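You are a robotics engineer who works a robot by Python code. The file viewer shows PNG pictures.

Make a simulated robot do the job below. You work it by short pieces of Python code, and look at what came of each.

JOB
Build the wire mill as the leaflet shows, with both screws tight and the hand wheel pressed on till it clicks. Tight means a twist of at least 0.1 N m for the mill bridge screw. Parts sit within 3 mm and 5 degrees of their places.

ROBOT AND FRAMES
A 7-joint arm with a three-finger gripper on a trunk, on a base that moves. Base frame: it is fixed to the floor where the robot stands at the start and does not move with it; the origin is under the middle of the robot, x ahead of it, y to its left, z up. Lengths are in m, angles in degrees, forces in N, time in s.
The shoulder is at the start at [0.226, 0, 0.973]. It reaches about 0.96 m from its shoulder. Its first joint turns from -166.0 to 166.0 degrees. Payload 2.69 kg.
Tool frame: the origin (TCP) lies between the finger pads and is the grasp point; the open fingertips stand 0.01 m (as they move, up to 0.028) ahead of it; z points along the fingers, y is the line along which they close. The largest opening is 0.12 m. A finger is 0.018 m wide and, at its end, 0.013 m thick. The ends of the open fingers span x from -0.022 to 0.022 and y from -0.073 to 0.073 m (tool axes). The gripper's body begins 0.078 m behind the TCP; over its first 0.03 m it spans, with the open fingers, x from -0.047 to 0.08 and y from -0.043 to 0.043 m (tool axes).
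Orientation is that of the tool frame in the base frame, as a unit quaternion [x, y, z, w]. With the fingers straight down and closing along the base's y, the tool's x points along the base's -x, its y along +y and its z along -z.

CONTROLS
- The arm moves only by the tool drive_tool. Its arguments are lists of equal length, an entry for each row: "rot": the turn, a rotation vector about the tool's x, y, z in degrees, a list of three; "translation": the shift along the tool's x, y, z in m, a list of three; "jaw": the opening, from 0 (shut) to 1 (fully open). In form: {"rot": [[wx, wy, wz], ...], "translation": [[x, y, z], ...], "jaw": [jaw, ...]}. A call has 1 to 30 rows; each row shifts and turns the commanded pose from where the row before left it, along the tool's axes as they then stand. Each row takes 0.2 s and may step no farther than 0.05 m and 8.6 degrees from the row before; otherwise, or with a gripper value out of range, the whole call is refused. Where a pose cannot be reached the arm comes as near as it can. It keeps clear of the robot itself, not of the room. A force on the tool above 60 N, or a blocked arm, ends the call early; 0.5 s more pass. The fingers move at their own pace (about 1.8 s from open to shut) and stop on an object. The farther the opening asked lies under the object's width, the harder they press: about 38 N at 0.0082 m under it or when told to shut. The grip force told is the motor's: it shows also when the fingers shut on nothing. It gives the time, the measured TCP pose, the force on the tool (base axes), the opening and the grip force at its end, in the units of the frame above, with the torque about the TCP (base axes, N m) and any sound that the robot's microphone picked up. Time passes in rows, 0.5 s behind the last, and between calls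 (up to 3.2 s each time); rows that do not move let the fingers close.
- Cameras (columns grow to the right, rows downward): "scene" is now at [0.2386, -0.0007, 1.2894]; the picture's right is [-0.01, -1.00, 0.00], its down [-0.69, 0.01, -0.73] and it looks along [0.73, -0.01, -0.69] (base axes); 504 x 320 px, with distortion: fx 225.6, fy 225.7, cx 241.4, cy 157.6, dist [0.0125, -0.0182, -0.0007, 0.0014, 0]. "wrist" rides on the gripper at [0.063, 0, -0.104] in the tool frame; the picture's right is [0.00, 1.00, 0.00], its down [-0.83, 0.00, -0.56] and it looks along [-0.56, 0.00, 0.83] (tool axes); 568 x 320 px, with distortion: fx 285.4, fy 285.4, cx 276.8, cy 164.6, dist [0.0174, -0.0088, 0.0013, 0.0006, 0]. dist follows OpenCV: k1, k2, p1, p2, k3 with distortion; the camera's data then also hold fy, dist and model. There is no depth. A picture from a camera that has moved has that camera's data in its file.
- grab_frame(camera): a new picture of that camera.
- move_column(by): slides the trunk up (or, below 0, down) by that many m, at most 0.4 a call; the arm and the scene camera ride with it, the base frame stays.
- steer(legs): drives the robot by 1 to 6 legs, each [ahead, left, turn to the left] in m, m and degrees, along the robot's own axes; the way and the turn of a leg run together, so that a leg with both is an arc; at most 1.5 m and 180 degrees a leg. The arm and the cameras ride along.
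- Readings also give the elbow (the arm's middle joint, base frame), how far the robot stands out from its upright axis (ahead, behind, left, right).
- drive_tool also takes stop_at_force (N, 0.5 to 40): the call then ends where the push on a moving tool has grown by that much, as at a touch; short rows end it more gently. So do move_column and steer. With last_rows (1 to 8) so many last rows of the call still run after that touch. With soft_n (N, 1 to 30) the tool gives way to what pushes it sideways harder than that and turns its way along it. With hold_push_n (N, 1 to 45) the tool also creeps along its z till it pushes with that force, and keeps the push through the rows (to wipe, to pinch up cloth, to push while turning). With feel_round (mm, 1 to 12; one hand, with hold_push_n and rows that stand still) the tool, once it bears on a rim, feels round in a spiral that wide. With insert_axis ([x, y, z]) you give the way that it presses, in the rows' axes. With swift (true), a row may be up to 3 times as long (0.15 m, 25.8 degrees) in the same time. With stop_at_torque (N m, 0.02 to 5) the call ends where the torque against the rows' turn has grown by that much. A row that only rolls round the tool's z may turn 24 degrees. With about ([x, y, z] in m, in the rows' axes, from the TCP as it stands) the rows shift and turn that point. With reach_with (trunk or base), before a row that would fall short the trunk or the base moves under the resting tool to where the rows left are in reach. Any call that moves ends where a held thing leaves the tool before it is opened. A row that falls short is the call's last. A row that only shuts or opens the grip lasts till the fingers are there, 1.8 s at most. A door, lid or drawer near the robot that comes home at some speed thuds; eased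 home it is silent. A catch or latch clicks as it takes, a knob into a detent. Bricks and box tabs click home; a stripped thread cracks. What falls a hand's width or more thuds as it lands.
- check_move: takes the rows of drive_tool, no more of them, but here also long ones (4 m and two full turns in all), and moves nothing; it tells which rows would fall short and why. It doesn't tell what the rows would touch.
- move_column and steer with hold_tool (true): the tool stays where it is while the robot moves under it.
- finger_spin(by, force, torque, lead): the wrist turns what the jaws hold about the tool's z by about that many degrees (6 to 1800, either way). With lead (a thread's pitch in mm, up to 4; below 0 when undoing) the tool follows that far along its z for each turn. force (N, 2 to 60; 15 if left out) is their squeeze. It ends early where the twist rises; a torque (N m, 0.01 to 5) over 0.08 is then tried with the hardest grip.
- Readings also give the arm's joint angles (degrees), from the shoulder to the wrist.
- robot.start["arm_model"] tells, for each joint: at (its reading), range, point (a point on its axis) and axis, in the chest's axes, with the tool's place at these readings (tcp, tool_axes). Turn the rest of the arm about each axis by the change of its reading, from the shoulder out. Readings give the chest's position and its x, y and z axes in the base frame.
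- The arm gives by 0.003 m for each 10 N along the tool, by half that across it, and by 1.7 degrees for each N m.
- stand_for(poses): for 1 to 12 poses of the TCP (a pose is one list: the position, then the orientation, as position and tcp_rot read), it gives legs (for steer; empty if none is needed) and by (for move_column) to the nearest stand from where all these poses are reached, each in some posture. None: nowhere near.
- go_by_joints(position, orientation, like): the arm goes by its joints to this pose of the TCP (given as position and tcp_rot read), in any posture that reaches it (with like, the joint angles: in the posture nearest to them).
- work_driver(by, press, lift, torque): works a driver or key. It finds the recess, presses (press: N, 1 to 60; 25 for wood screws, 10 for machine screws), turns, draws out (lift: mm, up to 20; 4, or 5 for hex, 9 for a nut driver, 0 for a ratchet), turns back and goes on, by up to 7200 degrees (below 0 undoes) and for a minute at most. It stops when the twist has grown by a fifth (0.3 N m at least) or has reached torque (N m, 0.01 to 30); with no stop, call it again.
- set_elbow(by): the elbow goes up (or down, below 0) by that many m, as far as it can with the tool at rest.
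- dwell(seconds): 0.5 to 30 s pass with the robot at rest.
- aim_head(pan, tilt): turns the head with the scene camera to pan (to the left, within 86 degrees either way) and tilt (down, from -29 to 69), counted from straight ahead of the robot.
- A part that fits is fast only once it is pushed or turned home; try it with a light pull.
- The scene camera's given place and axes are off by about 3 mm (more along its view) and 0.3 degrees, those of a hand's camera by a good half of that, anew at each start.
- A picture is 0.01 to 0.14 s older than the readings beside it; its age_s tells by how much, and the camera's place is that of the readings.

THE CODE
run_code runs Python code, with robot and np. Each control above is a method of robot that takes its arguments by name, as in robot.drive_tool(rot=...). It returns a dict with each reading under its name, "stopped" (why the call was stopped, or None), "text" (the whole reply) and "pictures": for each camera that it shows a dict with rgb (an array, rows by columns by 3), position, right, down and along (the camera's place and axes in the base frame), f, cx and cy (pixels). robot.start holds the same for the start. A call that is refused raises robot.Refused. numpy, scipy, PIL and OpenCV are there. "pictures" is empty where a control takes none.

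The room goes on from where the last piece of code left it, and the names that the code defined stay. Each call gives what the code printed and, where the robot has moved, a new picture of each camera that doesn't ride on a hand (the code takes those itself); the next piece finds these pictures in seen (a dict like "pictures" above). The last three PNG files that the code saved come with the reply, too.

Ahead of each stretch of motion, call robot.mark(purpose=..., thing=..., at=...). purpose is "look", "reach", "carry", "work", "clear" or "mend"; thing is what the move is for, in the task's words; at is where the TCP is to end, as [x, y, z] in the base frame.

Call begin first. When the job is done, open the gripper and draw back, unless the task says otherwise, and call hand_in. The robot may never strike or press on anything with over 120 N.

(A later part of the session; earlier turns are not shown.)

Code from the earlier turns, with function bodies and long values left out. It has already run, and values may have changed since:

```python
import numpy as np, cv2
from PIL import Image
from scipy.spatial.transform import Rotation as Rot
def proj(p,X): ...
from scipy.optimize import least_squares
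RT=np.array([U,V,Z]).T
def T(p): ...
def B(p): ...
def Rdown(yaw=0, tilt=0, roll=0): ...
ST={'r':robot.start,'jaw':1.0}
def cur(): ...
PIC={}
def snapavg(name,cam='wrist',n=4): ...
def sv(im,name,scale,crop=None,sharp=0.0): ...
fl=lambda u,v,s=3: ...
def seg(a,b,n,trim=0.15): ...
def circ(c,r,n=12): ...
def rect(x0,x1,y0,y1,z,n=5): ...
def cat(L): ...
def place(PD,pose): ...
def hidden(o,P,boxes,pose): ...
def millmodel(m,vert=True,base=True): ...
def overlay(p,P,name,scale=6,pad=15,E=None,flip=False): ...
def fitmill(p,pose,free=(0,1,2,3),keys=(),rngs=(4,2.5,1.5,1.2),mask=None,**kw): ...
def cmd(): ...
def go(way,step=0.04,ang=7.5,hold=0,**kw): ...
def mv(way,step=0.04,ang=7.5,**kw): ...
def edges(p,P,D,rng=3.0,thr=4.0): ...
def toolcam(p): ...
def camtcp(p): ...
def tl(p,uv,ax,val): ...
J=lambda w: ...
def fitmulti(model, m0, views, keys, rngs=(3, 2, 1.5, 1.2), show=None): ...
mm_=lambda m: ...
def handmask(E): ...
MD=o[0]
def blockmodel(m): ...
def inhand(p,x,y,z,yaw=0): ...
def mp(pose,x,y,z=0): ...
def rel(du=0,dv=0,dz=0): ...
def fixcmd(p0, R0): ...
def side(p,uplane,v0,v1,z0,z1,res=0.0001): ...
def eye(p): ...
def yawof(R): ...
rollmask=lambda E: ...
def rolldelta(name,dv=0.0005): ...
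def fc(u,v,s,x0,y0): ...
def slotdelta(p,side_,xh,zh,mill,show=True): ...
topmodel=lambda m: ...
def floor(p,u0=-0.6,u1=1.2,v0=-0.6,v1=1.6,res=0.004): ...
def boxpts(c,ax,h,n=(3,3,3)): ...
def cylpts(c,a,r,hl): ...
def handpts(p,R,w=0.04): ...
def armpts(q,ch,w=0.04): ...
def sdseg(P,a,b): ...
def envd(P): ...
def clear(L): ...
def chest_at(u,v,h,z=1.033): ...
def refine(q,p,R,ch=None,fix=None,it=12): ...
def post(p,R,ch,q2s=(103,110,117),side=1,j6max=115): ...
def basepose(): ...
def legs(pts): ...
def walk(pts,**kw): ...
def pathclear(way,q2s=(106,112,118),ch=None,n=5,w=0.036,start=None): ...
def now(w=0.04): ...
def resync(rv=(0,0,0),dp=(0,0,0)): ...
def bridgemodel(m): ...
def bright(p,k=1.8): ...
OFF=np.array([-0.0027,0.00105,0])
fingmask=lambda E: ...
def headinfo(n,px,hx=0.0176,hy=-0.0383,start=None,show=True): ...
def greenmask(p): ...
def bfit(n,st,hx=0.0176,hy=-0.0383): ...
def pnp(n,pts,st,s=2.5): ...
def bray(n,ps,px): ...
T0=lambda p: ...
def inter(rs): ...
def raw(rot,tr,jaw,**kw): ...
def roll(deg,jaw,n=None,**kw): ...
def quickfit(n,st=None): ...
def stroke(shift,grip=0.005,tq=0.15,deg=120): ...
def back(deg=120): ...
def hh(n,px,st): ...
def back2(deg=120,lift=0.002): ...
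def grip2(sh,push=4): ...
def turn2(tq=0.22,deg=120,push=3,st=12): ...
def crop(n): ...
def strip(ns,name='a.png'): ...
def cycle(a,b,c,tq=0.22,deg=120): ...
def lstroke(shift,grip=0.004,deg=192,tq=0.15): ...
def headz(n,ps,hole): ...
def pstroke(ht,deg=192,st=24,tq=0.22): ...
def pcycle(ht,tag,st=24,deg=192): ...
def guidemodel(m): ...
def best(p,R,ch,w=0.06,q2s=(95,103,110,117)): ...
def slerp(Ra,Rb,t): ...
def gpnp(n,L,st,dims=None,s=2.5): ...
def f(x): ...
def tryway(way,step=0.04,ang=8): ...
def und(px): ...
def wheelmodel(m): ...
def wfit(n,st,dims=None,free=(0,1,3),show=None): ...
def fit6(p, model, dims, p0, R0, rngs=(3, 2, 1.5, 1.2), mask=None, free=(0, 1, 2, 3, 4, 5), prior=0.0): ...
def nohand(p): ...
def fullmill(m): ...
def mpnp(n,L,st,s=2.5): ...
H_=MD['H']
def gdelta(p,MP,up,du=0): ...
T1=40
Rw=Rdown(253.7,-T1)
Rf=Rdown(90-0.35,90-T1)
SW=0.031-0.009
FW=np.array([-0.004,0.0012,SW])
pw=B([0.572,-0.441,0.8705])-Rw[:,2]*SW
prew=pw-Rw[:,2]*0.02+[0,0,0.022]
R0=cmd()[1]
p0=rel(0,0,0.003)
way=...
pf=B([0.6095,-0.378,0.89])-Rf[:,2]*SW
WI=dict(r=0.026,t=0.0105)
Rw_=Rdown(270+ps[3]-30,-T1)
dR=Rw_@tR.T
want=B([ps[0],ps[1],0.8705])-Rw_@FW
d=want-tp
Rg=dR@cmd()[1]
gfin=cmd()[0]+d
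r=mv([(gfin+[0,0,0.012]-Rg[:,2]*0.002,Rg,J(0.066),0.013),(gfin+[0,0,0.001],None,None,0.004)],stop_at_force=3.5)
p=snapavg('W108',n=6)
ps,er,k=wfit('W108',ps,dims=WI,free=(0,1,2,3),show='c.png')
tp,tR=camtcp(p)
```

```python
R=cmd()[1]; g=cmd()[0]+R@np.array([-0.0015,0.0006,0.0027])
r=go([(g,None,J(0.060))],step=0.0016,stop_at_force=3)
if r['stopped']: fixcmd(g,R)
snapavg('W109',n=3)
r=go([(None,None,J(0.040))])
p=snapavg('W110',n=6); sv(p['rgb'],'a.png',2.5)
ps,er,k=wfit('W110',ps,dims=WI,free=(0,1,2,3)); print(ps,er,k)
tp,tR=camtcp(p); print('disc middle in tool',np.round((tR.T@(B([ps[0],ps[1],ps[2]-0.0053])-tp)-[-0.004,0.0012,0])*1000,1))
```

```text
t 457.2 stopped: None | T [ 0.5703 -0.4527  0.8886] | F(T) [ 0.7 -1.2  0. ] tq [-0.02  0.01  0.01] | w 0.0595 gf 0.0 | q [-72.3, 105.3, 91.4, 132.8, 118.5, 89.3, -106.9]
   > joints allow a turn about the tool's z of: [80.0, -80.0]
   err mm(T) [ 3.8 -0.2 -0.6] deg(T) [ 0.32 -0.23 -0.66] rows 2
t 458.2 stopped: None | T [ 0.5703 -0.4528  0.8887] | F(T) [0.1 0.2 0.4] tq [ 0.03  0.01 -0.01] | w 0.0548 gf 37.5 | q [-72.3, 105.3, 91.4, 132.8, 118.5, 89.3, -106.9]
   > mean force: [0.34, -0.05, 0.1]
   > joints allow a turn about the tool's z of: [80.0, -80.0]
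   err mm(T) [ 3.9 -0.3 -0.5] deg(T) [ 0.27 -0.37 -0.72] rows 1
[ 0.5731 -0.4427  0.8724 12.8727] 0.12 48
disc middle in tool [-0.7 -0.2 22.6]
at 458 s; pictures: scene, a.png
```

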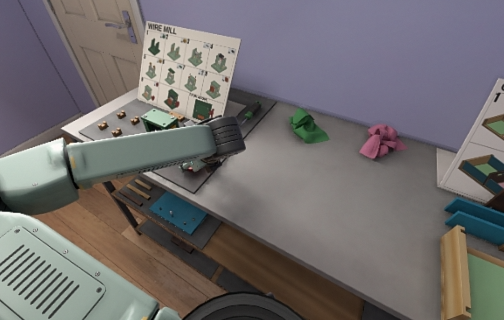

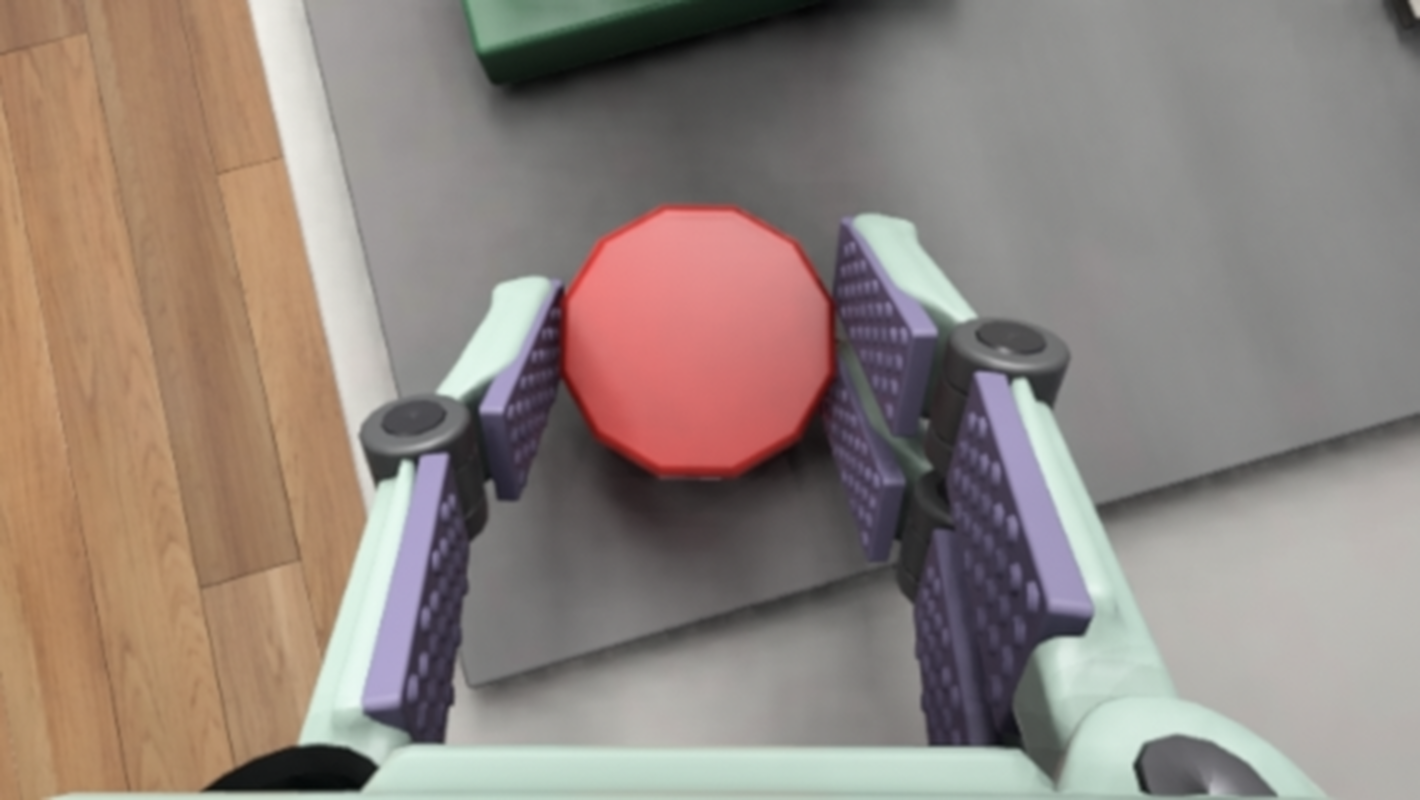

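```python
WH_R=tR.T@RT@Rot.from_euler('z',ps[3],degrees=True).as_matrix(); WH_p=tR.T@(B(ps[:3])-tp)   # outer face's centre and axes (z outward) in the camera's tool frame
print(np.round(WH_p*1000,1),np.round(WH_R[:,2],3))
views={}
for n,st in [('W103',[0.612,-0.3043,0.9496,-0.65]),('W104',[0.6116,-0.3051,0.9484,-0.7]),('W106',[0.612,-0.304,0.949,-0.5]),('W54',[0.6069,-0.3014,0.9498,-0.4]),('W61',[0.6087,-0.2988,0.9493,-0.3]),('W59',[0.614,-0.301,0.9494,-0.3]),('W60',[0.6116,-0.3003,0.9495,-0.2])]:
    p=PIC[n]; m,pp,er,pm=fitmulti(fullmill,MD,[dict(p=p,pose=st,mask=nohand(p))],[],rngs=(4,3,2,1.5,1.2)); views[n]=pp[0]; print(n,np.round(pp[0],4),er,len(pm[0]))
def shaftpts(n,x,z,r,ys):
    ps=views[n]; Rz=Rot.from_euler('z',ps[3],degrees=True).as_matrix(); o=(T0(PIC[n]['position'])-ps[:3])@Rz
    d=np.array([o[0]-x,0,o[2]-z]); L=np.linalg.norm(d); d/=L; w=np.array([d[2],0,-d[0]]); c=r/L
    P=np.array([np.array([x,y,z])+r*(c*d+s*np.sqrt(1-c*c)*w) for s in(-1,1) for y in ys]); D=np.tile([0,1.,0],(len(P),1))
    return place((P,D),ps)
ys=np.linspace(-0.0675,-0.058,6); use=['W104','W106','W54','W61','W59','W60']; x=np.array([0,-0.060,0.005])
for rng in (3,2,1.5):
    ob={n:edges(PIC[n],*shaftpts(n,*x,ys),rng,thr=2) for n in use}
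    f=lambda x:np.concatenate([((proj(PIC[n],shaftpts(n,*x,ys)[0])-ob[n][0])*ob[n][1]).sum(1)[ob[n][2]] for n in use])
    s_=least_squares(f,x,x_scale=1e-3,loss='cauchy',f_scale=0.5); x=s_.x; print(np.round(x*1000,2),np.median(np.abs(s_.fun)),len(s_.fun))
ims=[]
for n in use:
    P=shaftpts(n,*x,ys)[0]; im=overlay(PIC[n],P,None,scale=9,pad=14); ims.append(cv2.resize(im,(420,420)))
Image.fromarray(np.vstack([np.hstack(ims[:3]),np.hstack(ims[3:])])).save('a.png')
```

```text
[-1.3  1.1 18.5] [ 0.646  0.003 -0.764]
W103 [ 0.6121 -0.3044  0.9496 -0.6696] 0.28 69
W104 [ 0.6116 -0.3051  0.9484 -0.8349] 0.14 30
W106 [ 0.612  -0.3055  0.948  -0.7614] 0.19 41
W54 [ 0.607  -0.3009  0.9493 -0.431 ] 0.19 103
W61 [ 0.6088 -0.2989  0.9494 -0.0205] 0.18 99
W59 [ 0.6139 -0.3011  0.9494  0.008 ] 0.19 127
W60 [ 0.6113 -0.3003  0.9495  0.0131] 0.2 133
[ -0.83 -59.8    4.87] 0.2613513657680542 67
[ -0.86 -59.8    4.89] 0.20556789632812691 71
[ -0.85 -59.81   4.89] 0.14085261210474706 71
at 458 s; pictures: a.png
```

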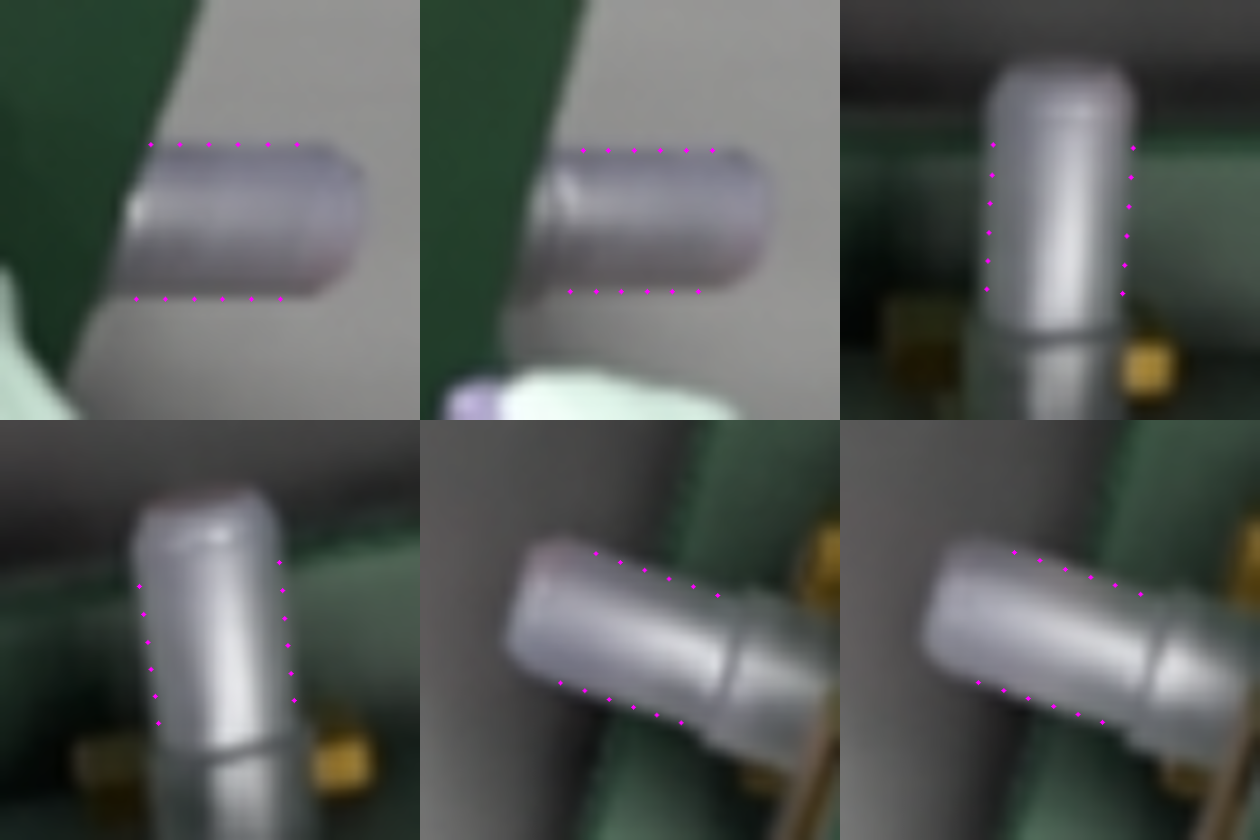

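```python
SH=np.array([-0.00085,0,-0.0598])
def wtarget(MP,y,up=0):
    # camera-frame tool pose that puts the wheel's outer face at y on the shaft's line, hub toward the mill
    Rz=RT@Rot.from_euler('z',MP[3],degrees=True).as_matrix(); ax=Rz@[0,-1,0]
    R1=Rdown(90+MP[3],90-T1); a=R1@WH_R[:,2]; c=np.cross(a,ax); R1=Rot.from_rotvec(c).as_matrix()@R1
    return B(MP[:3])+Rz@(SH+[0,y,up])-R1@WH_p,R1
MP0=np.array([0.6091,-0.3025,0.9495,-0.35])
ph,Rh=wtarget(MP0,-0.122,0.008); ph=ph+Rh@OFF
R0=cmd()[1]; print(np.round(np.degrees(Rot.from_matrix(R0.T@Rh).as_rotvec()),1),T(ph))
p1=rel(0,-0.002,0.02)
way=[(p1,None,None,0.01),(B([0.585,-0.465,0.945]),slerp(R0,Rh,0.35),None),(B([0.603,-0.463,0.935]),slerp(R0,Rh,0.8),None),(ph,Rh,None)]
tryway(way,0.03,8.3)
pp,RR=cmd(); lo=[]
for w in way:
    R1=RR if w[1] is None else w[1]
    for t in np.linspace(0,1,6)[1:]:
        pi=pp+(w[0]-pp)*t; Ri=slerp(RR,R1,t); L=handpts(pi,Ri,0.055)
        Pw=wheelmodel(dict(r=0.0285,t=0.011))[0][0]; Ph=Pw[:48]*[0.44,0.44,0]-[0,0,0.0272]; L['wheel']=pi+((WH_p-OFF)+np.vstack([Pw,Ph])@WH_R.T)@Ri.T
        A=np.vstack(list(L.values()))@RT; lo.append((round(A[:,2].min(),3),round(A[:,1].max(),3)))
    pp,RR=w[0],R1
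print([(float(a),float(b)) for a,b in lo])
```

```text
[ 14.6 -16.  167.5] [ 0.6075 -0.4377  0.9108]
26 every row is in reach
[(0.853, -0.413), (0.857, -0.413), (0.861, -0.413), (0.865, -0.414), (0.869, -0.414), (0.874, -0.416), (0.878, -0.415), (0.882, -0.414), (0.888, -0.414), (0.895, -0.415), (0.895, -0.415), (0.891, -0.414), (0.887, -0.415), (0.886, -0.417), (0.887, -0.421), (0.884, -0.416), (0.881, -0.411), (0.879, -0.406), (0.874, -0.402), (0.87, -0.397)]
at 458 s; pictures: scene
```

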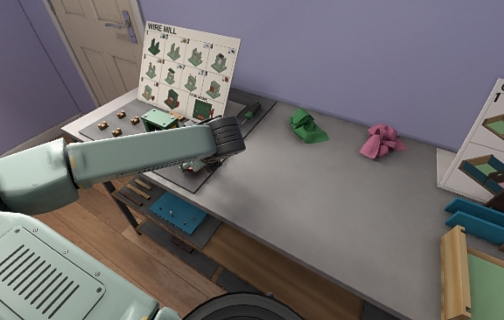

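```python
robot.mark(purpose="carry",thing="hand wheel",at=ph.tolist())
r=mv(way,0.03,8.3)
p=snapavg('W111',n=6); sv(p['rgb'][::-1,::-1],'a.png',2.5)
s=snapavg('S111','scene',n=4); sv(s,'b.png',8,crop=(120,90,280,210))
```

```text
t 464.0 stopped: None | T [ 0.6105 -0.4397  0.9096] | F(T) [ 0.1 -0.2 -0.2] tq [ 0.01 -0.02 -0.05] | w 0.0548 gf 37.3 | q [-56.3, 114.4, 100.2, 122.3, 116.1, 96.8, 55.0]
   > joints allow a turn about the tool's z of: [120.0, -240.0]
   err mm(T) [ 3.  -2.  -1.2] deg(T) [ 0.23 -0.16 -0.95] rows 26
at 464 s; pictures: scene, a.png, b.png
```

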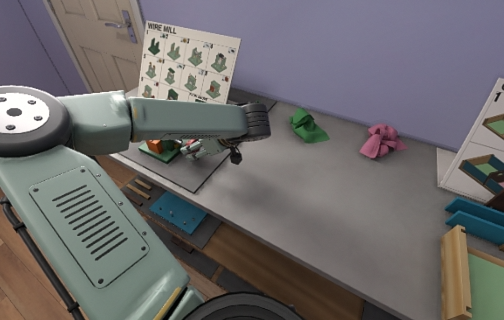

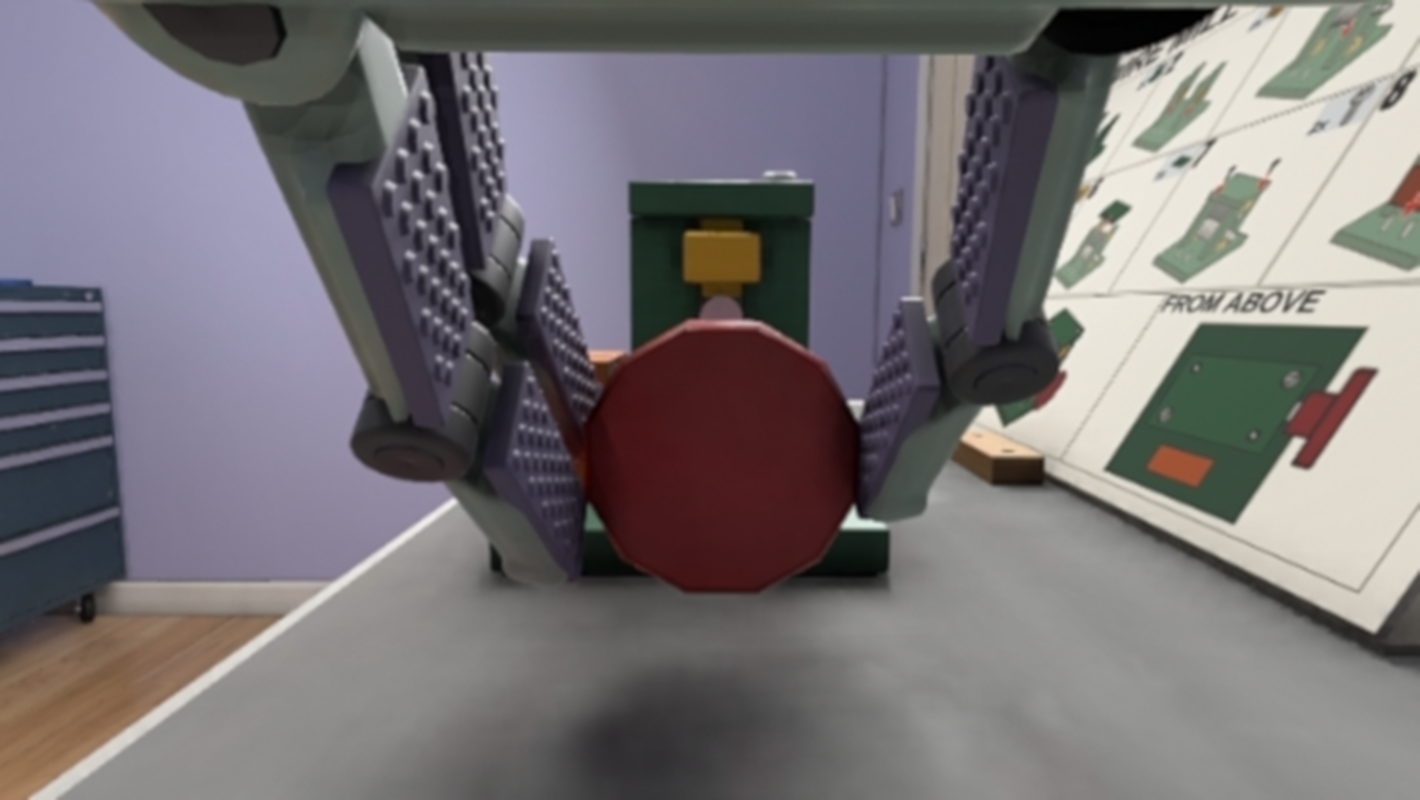

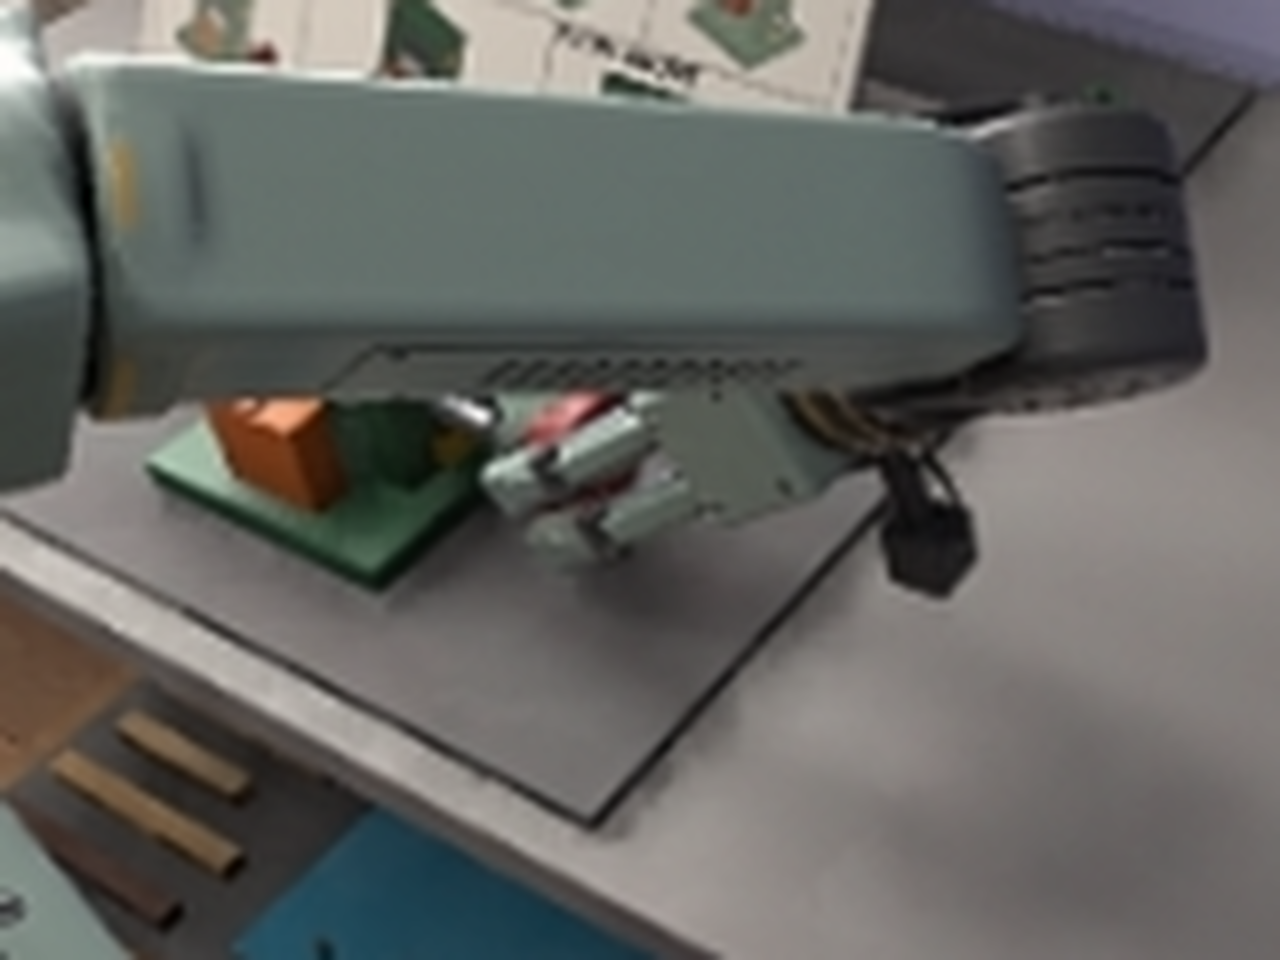

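```python
def sidemodel(m):
    y=-0.0497; L=[seg((-0.027,y,0.0097),(0.027,y,0.0097),12,0.1)]+[seg((s*0.027,y,0.0),(s*0.027,y,0.0097),4,0.2) for s in(-1,1)]
    L+=[seg((s*0.0268,-0.046,-0.003),(s*0.0268,-0.046,-0.04),9,0.05) for s in(-1,1)]
    L+=[seg((MD['x0'],-MD['y'],-H_),(MD['x1'],-MD['y'],-H_),40,0.03),seg((MD['x0'],-MD['y'],-H_-m['hb']),(MD['x1'],-MD['y'],-H_-m['hb']),40,0.03)]
    L+=[seg((x,-MD['y'],-H_),(x,-MD['y'],-H_-m['hb']),5,0.2) for x in(MD['x0'],MD['x1'])]
    return cat(L),[]
def sidemask(p):
    def m(E):
        im=p['rgb'].astype(float); out=[]
        for e in E:
            if not np.isfinite(e).all(): out.append(False); continue
            x,y=np.round(e).astype(int); w=im[max(y-2,0):y+3,max(x-2,0):x+3].reshape(-1,3)
            if len(w)==0: out.append(False); continue
            green=((w[:,1]>w[:,0]*1.35)&(w[:,1]>w[:,2]*1.1)).any(); red=((w[:,0]>1.5*w[:,1])&(w[:,0]>35)).any()
            out.append(green and not red)
        return np.array(out)
    return m
p=PIC['W111']; tp,tR=camtcp(p)
L=[((629,182),(-0.027,-0.0497,0.0097)),((814,182),(0.027,-0.0497,0.0097)),((890,529),(MD['x1'],-MD['y'],-H_))]
def f(x):
    P=np.array([q for _,q in L]); return (proj(p,place((P,P),np.r_[x,-0.4])[0])-np.array([fl(*px,2.5) for px,_ in L])).ravel()
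s_=least_squares(f,MP0[:3],x_scale=1e-3); print(np.round(s_.x,4),np.round(s_.fun,1))
SD=dict(hb=0.014)
for yw in (-0.4,-0.9):
    m,pp,er,pm=fitmulti(sidemodel,SD,[dict(p=p,pose=np.r_[s_.x,yw],free=(0,1,2),mask=sidemask(p))],['hb'],rngs=(3,2,1.5,1.2)); print(m,np.round(pp[0],4),er,len(pm[0]))
m,pp,er,pm=fitmulti(sidemodel,SD,[dict(p=p,pose=np.r_[s_.x,-0.4],free=(0,1,2),mask=sidemask(p))],['hb'],rngs=(3,2,1.5,1.2)); SD=m; MP=pp[0]
# the wheel's outer outline, now and as it stood on the mat
def rimmodel(m):
    PD=wheelmodel(dict(r=m['r'],t=0.01))[0]; return (PD[0][:48]-[0,0,0.0012],PD[1][:48]),[]
for n in ('W110','W111'):
    q=PIC[n]; a,b=camtcp(q)
    wp_,wR_,er,pts=fit6(q,rimmodel,dict(r=0.0277),a+b@WH_p,b@WH_R,rngs=(2,1.5,1.2),free=(0,1,2,5))
    print(n,np.round(b.T@(wp_-a)*1000,2),np.round(np.degrees(Rot.from_matrix((b@WH_R).T@wR_).as_rotvec()),2),er)
overlay(p,np.vstack([pm[0],pts]),'a.png',scale=6,flip=True)
pt,Rt=wtarget(MP,-0.103); print('shift',np.round(T(pt-tp)*1000,1),'turn',np.round(T(np.degrees(Rot.from_matrix(Rt@tR.T).as_rotvec())),2))
```

```text
[ 0.6093 -0.2991  0.954 ] [ 0.   0.4 -0.7 -0.3  0.7 -0.1]
{'hb': np.float64(0.014110559246578244)} [ 0.6088 -0.2994  0.9538 -0.4   ] 0.13 48
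{'hb': np.float64(0.013932173658541611)} [ 0.6092 -0.2995  0.9538 -0.9   ] 0.13 51
W110 [-3.    0.4  23.04] [-0.   -0.   -0.12] 0.3
W111 [-1.06  1.06 17.79] [-0.    0.    0.19] 0.21
shift [-0.8 23.  -3.6] turn [-0.25  0.19  0.85]
at 464 s; pictures: a.png
```

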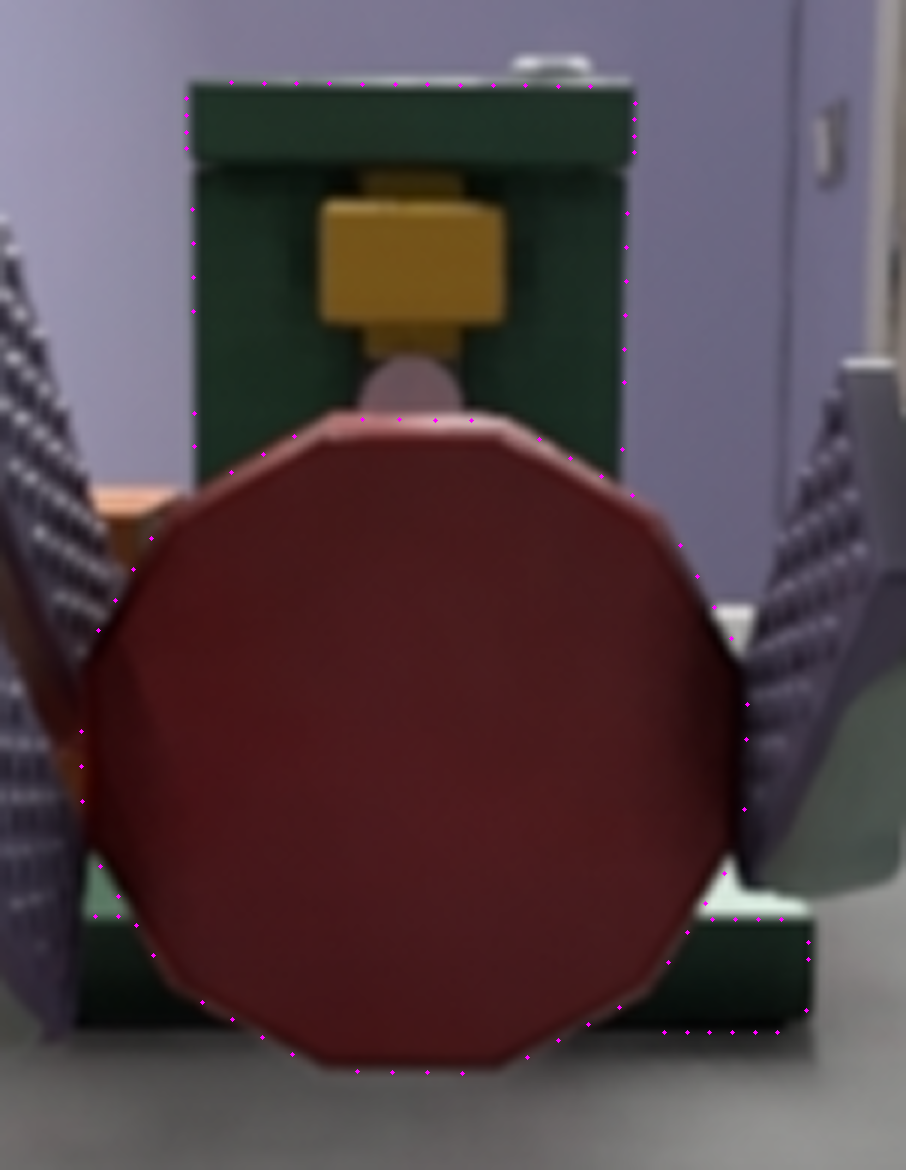

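```python
def wdelta(p,MP,y):
    tp,tR=camtcp(p); pt,Rt=wtarget(MP,y); dR=Rt@tR.T
    print('shift',np.round(T(pt-tp)*1000,1),'turn',np.round(T(np.degrees(Rot.from_matrix(dR).as_rotvec())),2))
    return cmd()[0]+(pt-tp),dR@cmd()[1]
def sidefit(n,MP):
    p=PIC[n]; m,pp,er,pm=fitmulti(sidemodel,SD,[dict(p=p,pose=MP,free=(0,1,2),mask=sidemask(p))],[],rngs=(5,3,2,1.5,1.2)); print(np.round(pp[0],4),er,len(pm[0]))
    a,b=camtcp(p); wp_,wR_,er,pts=fit6(p,rimmodel,dict(r=0.0277),a+b@WH_p,b@WH_R,rngs=(2,1.5,1.2),free=(0,1,2,5))
    Rz=Rot.from_euler('z',pp[0][3],degrees=True).as_matrix()
    print('wheel in hand',np.round(b.T@(wp_-a)*1000,2),er,'| outer face rel. shaft line',np.round(((T0(wp_)-pp[0][:3])@Rz-SH)*1000,1))
    overlay(p,np.vstack([pm[0],pts]),'a.png',scale=5,flip=True); return pp[0]
g,Rg=wdelta(p,MP,-0.106)
robot.mark(purpose="carry",thing="hand wheel",at=g.tolist())
r=mv([(g-B([0,0.008,0]),Rg,None,0.007),(g,None,None,0.004)],stop_at_force=4)
snapavg('W112',n=6); MP=sidefit('W112',MP)
_=wdelta(PIC['W112'],MP,-0.0803)
```

```text
shift [-0.9 20.  -3.6] turn [-0.25  0.19  0.85]
t 465.3 stopped: None | T [ 0.6112 -0.4208  0.9056] | F(T) [ 0.2 -0.4 -0.6] tq [-0.02 -0.04 -0.02] | w 0.0548 gf 37.6 | q [-56.9, 114.1, 101.2, 119.6, 116.4, 95.3, 57.1]
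   > joints allow a turn about the tool's z of: [120.0, -240.0]
   err mm(T) [ 4.6 -3.1 -1.5] deg(T) [ 0.16 -0.04 -0.95] rows 4
[ 0.6098 -0.2999  0.9537 -0.4   ] 0.16 60
wheel in hand [-0.96  1.06 17.68] 0.17 | outer face rel. shaft line [   1.2 -106.1    1.3]
shift [-1.1 25.  -1. ] turn [ 0.11 -0.27 -0.02]
at 465 s; pictures: scene, a.png
```

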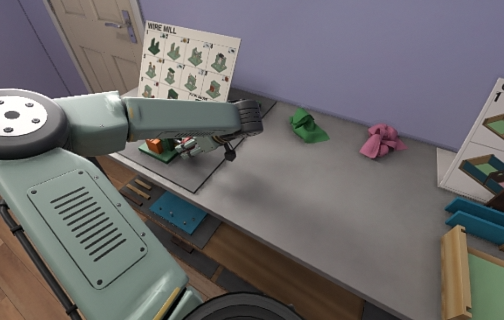

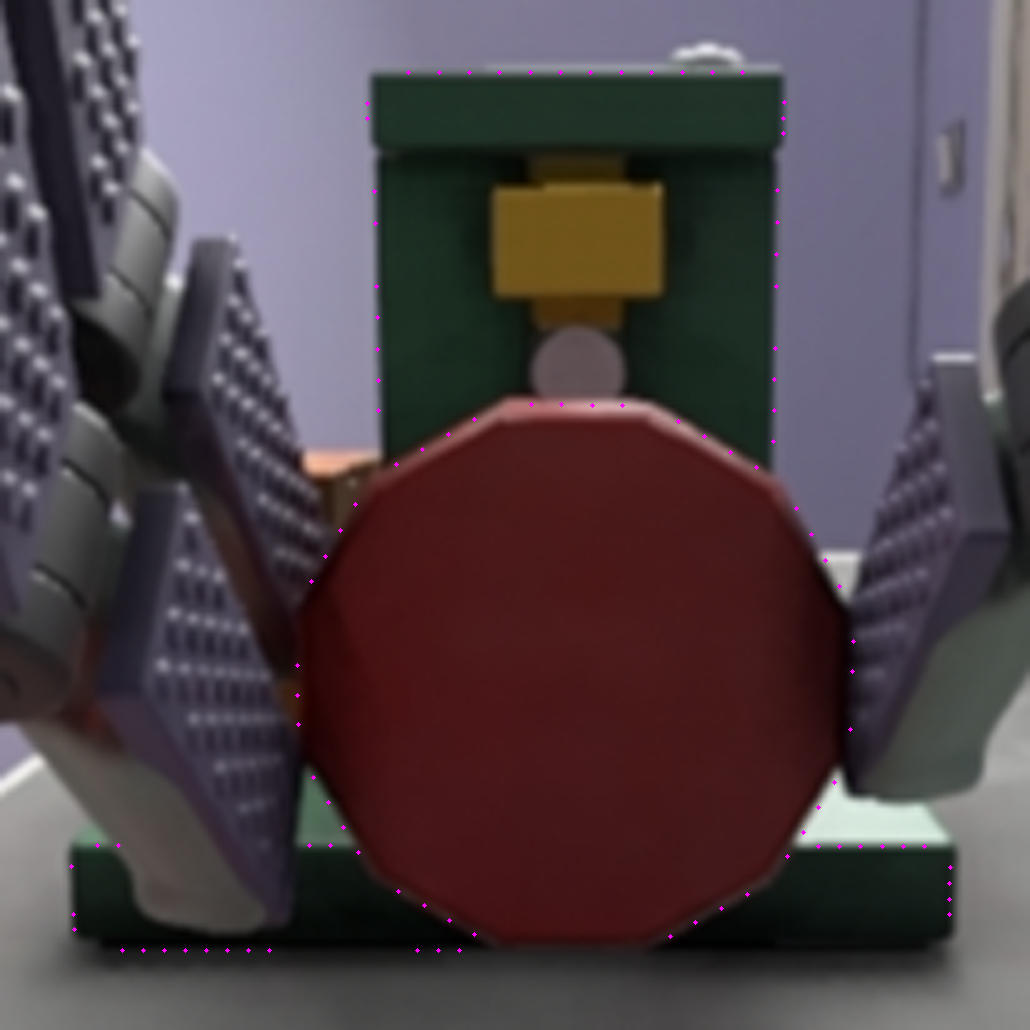

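```python
Rg=cmd()[1]; AX=B([0.007,1,0])
g1=rel(-0.0012,0.003,-0.0011); g=g1+AX*0.024
robot.mark(purpose="work",thing="hand wheel",at=g.tolist())
r=mv([(g1,None,None,0.004),(g,None,None,0.003)],stop_at_force=6)
if r['stopped']:
    pc=cur()[0]+(cmd()[0]-cur()[0]); ST['cmd']=(pc,Rg)
print(r['text'])
snapavg('W113',n=6); MP=sidefit('W113',MP)
```

```text
t 468.1 stopped: stopped in row 10: the force on the tool changed by as much as was asked; the commanded pose now lies on the row's line, as far along as the tool got | T [ 0.6095 -0.3963  0.9054] | F(T) [ 0.9 -2.5 -2.5] tq [ 0.03  0.01 -0.05] | w 0.0548 gf 37.7 | q [-59.1, 110.4, 99.8, 117.5, 120.1, 95.7, 61.4]
   > joints allow a turn about the tool's z of: [110.0, -250.0]
   > heard: snap
   > stopped in row 10: the force on the tool changed by as much as was asked; the commanded pose now lies on the row's line, as far along as the tool got
   err mm(T) [ 3.9 -5.7 -0.6] deg(T) [ 0.17  0.03 -1.1 ] rows 10
   (cmd reset to measured)
time_s: 468.1
position: [0.7143, -0.1354, 0.9054]
tcp_rot: [0.751, -0.509, -0.349, -0.234]
contact_force: [1.8, -2.0, -2.5]
torque: [0.02, 0.02, -0.05]
grip_width: 0.0548
grasp_force: 37.7
joint angles: [-59.1, 110.4, 99.8, 117.5, 120.1, 95.7, 61.4]
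elbow: [0.4335, -0.3238, 1.1595]
joints allow a turn about the tool's z of: [110.0, -250.0]
trunk travel left (down, up): [-0.615, -0.002]
robot x, y, heading: [0.387, -0.831, 53.0]
stands out: [0.798, 0.306, 0.35, 0.306]
chest position: [0.4692, -0.732, 1.0386]
chest axes: [[0.6078, 0.7941, -0.0001], [-0.7941, 0.6078, 0.0001], [0.0002, 0.0001, 1.0]]
head pan, tilt: [0.0, 45.0]
heard: snap
stopped in row 10: the force on the tool changed by as much as was asked; the commanded pose now lies on the row's line, as far along as the tool got
[ 0.6093 -0.3     0.9536 -0.4   ] 0.09 54
wheel in hand [-1.02  1.07 17.7 ] 0.17 | outer face rel. shaft line [  0.3 -82.4  -0.6]
at 468 s; pictures: scene, a.png
```

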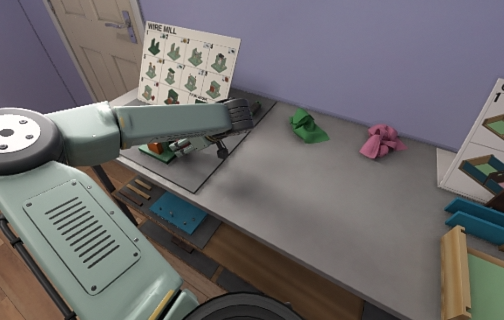

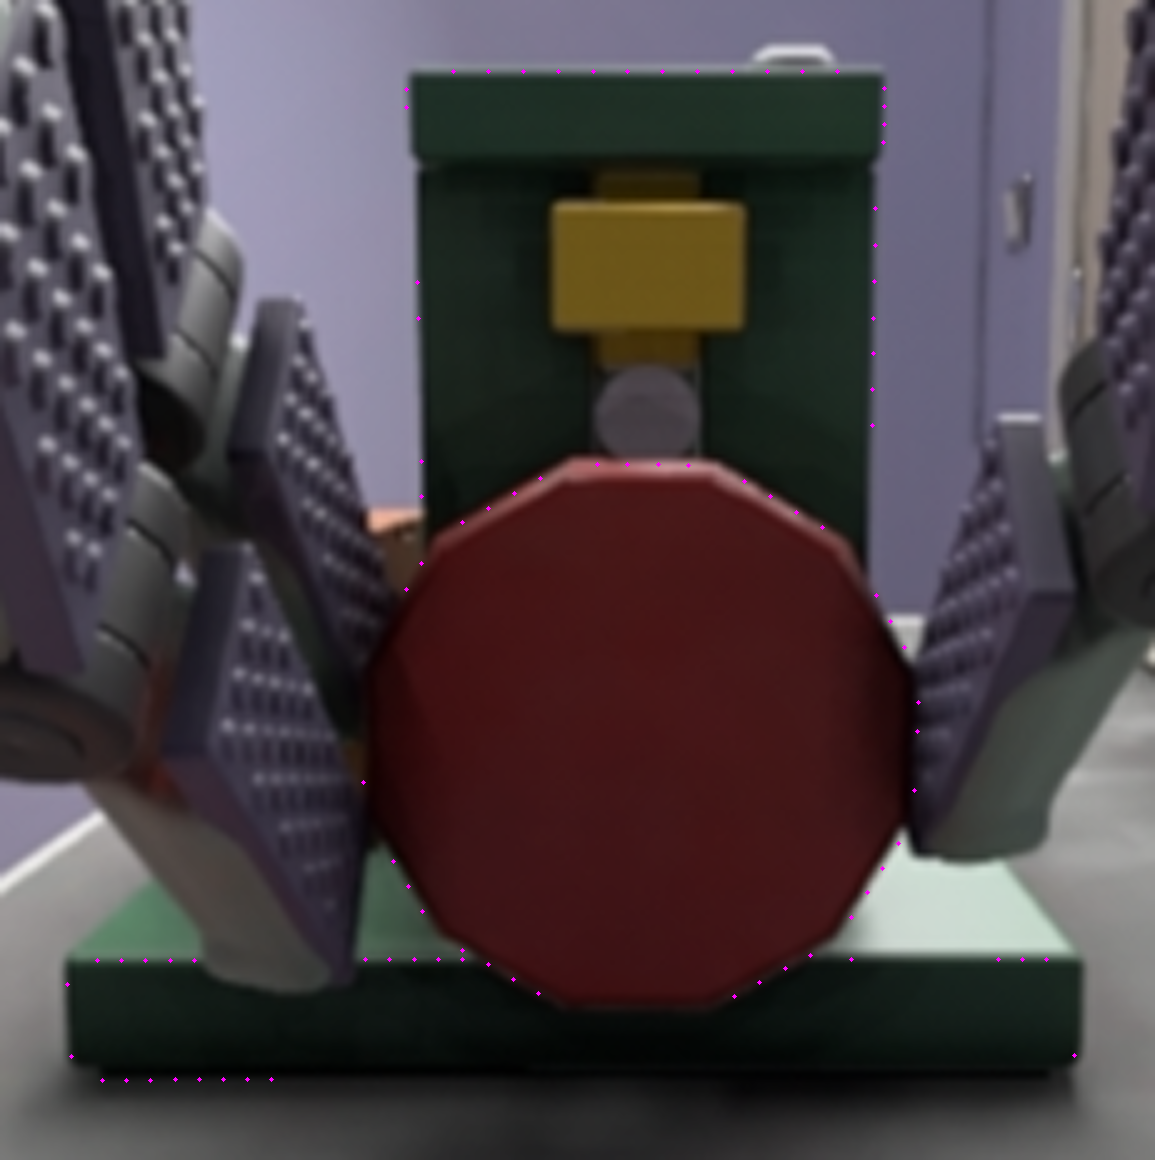

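```python
g=cmd()[0]-AX*0.006
robot.mark(purpose="work",thing="hand wheel",at=(cmd()[0]-AX*0.002).tolist())
r=go([(g,None,None,0.0012)],stop_at_force=6)
if r['stopped']: ST['cmd']=(cmd()[0],Rg)
snapavg('W114',n=6); MP=sidefit('W114',MP)
```

```text
t 470.0 stopped: stopped in row 6: the force on the tool changed by as much as was asked; the commanded pose now lies on the row's line, as far along as the tool got | T [ 0.6104 -0.3987  0.9059] | F(T) [ 2.7  0.8 -3.7] tq [-0.07 -0.04 -0.1 ] | w 0.0548 gf 38.3 | q [-59.1, 110.5, 99.7, 117.9, 120.0, 95.9, 61.1]
   > joints allow a turn about the tool's z of: [110.0, -250.0]
   > stopped in row 6: the force on the tool changed by as much as was asked; the commanded pose now lies on the row's line, as far along as the tool got
   err mm(T) [0.9 3.6 0.5] deg(T) [ 0.06  0.01 -1.21] rows 6
   (cmd reset to measured)
[ 0.6101 -0.2991  0.9538 -0.4   ] 0.16 50
wheel in hand [-0.98  1.01 17.64] 0.11 | outer face rel. shaft line [  0.3 -85.9  -0.3]
at 470 s; pictures: scene, a.png
```

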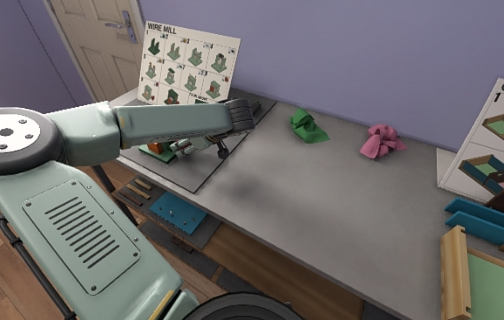

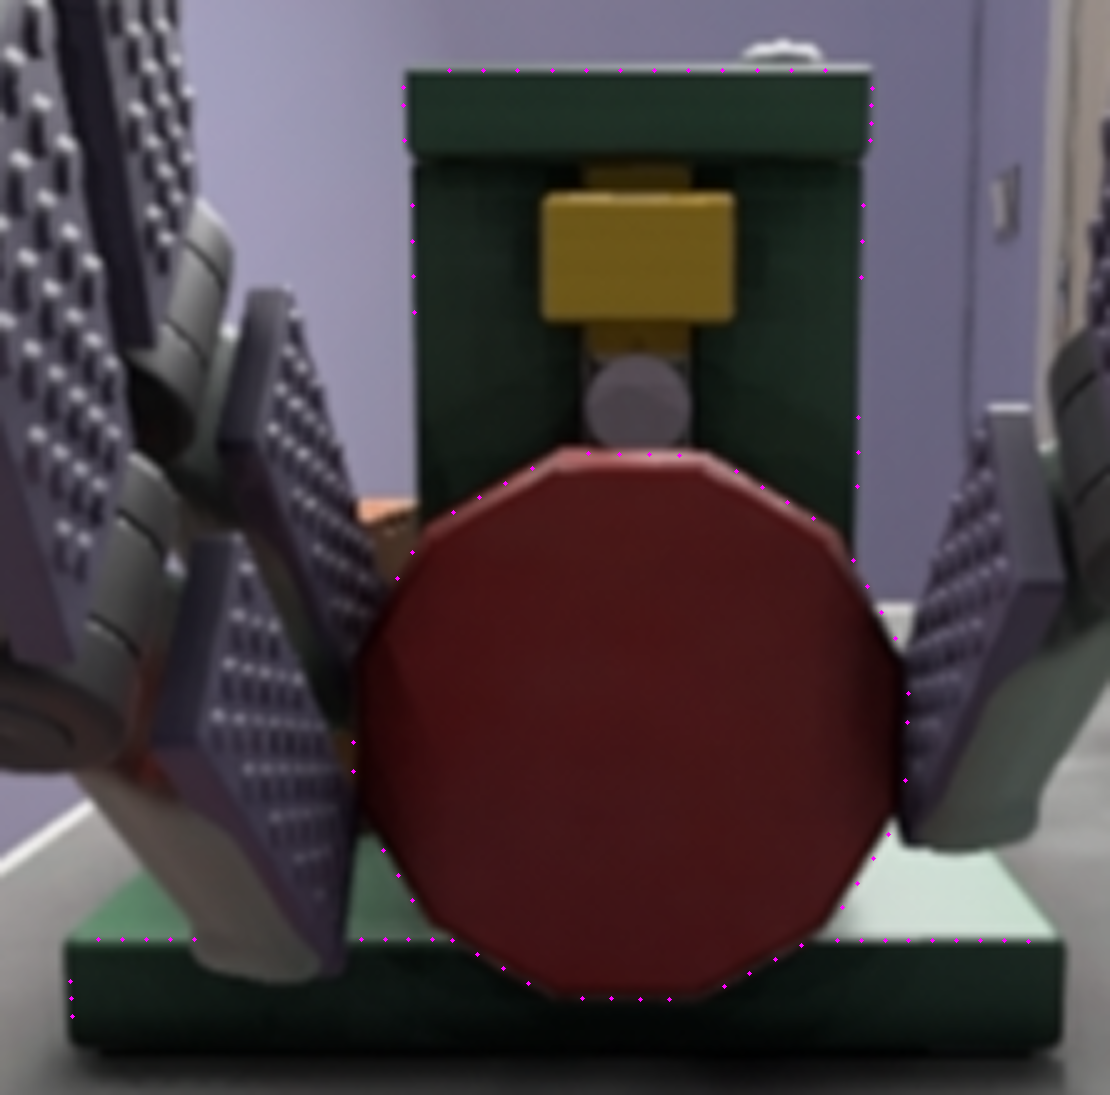

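```python
g=cmd()[0]-AX*0.0015+B([0.0005,0,-0.0007])
r=go([(g,None,None,0.0009)],hold=3,stop_at_force=8)
if r['stopped']: ST['cmd']=(cmd()[0],Rg)
if 'mean force' in r: print('mean (T)',T(r['mean force']))
snapavg('W115',n=6); MP=sidefit('W115',MP)
```

```text
t 471.2 stopped: None | T [ 0.6103 -0.3988  0.9056] | F(T) [ 2.   3.3 -1.5] tq [-0.   -0.03 -0.09] | w 0.0548 gf 38.3 | q [-59.0, 110.5, 99.8, 117.9, 120.1, 96.0, 60.9]
   > mean force: [1.13, 3.43, -1.77]
   > joints allow a turn about the tool's z of: [110.0, -250.0]
   err mm(T) [-0.5  1.4  0.4] deg(T) [ 0.29  0.04 -0.98] rows 5
mean (T) [ 2.347   2.7447 -1.77  ]
[ 0.6088 -0.2993  0.954  -0.4   ] 0.07 48
wheel in hand [-0.96  1.06 17.65] 0.13 | outer face rel. shaft line [  0.4 -85.2  -0.7]
at 471 s; pictures: scene, a.png
```

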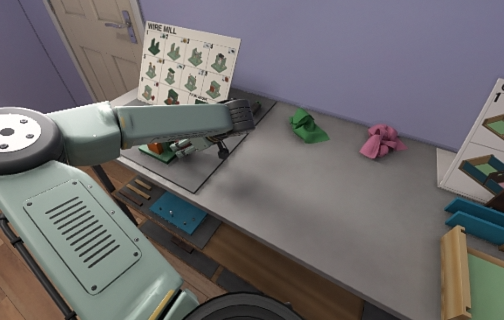

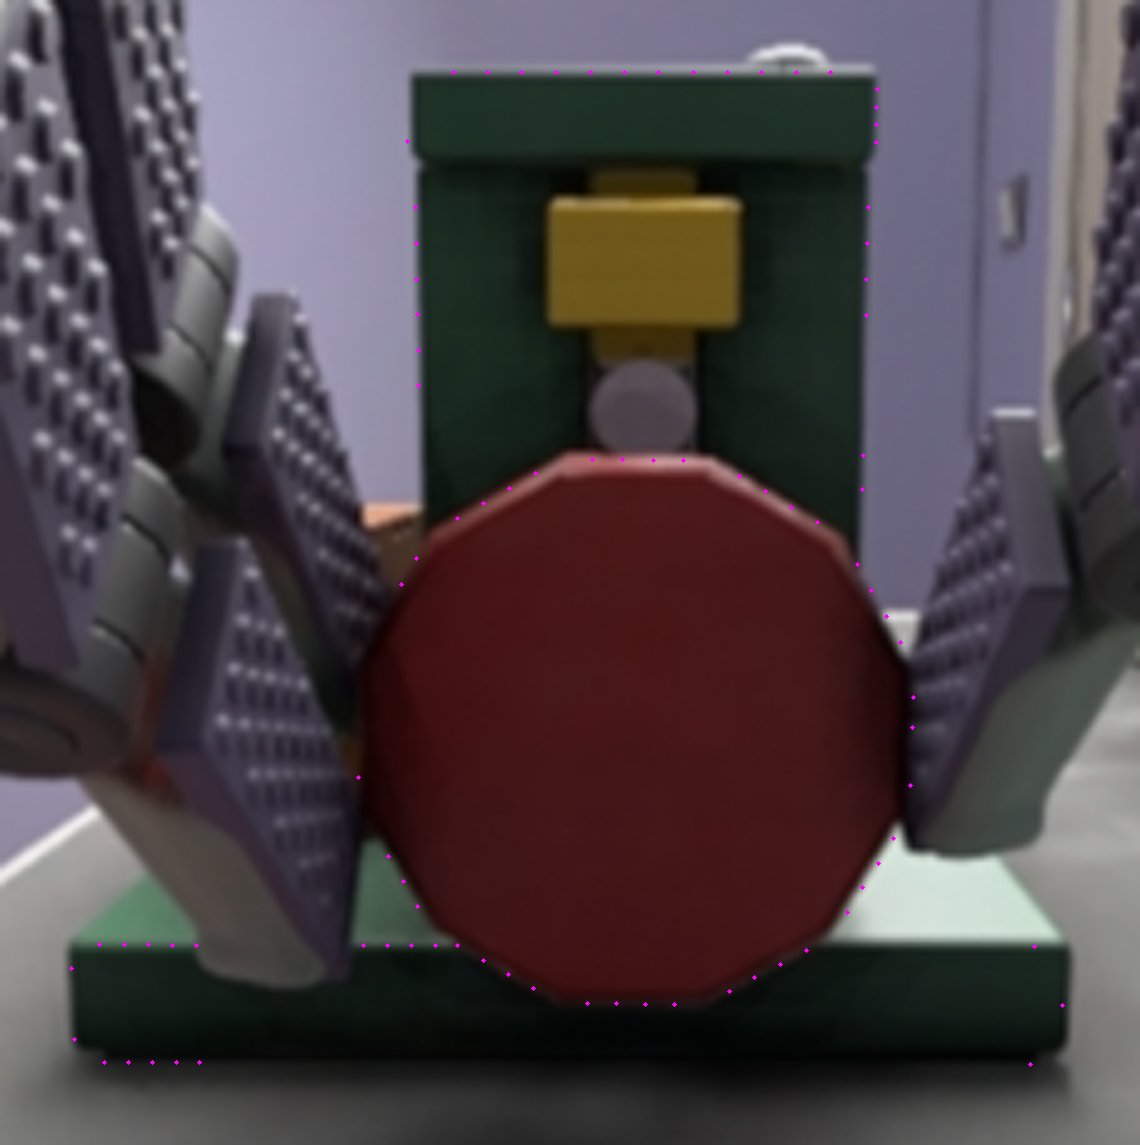

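```python
g=cmd()[0]+AX*0.0040+B([0.0007,0,-0.0005])
robot.mark(purpose="work",thing="hand wheel",at=g.tolist())
r=go([(g,None,None,0.0015)])
snapavg('W116',n=6); MP=sidefit('W116',MP)
```

```text
t 472.2 stopped: None | T [ 0.6107 -0.3971  0.9047] | F(T) [-0.4 -3.2  0.2] tq [0.04 0.03 0.  ] | w 0.0548 gf 37.7 | q [-58.9, 110.5, 99.9, 117.5, 120.0, 95.9, 61.1]
   > joints allow a turn about the tool's z of: [110.0, -250.0]
   err mm(T) [-0.9 -0.9 -0. ] deg(T) [ 0.23  0.13 -0.94] rows 3
[ 0.6082 -0.2997  0.9547 -0.4   ] 0.17 42
wheel in hand [-1.    1.03 17.67] 0.17 | outer face rel. shaft line [  0.6 -83.9  -0.6]
at 472 s; pictures: scene, a.png
```

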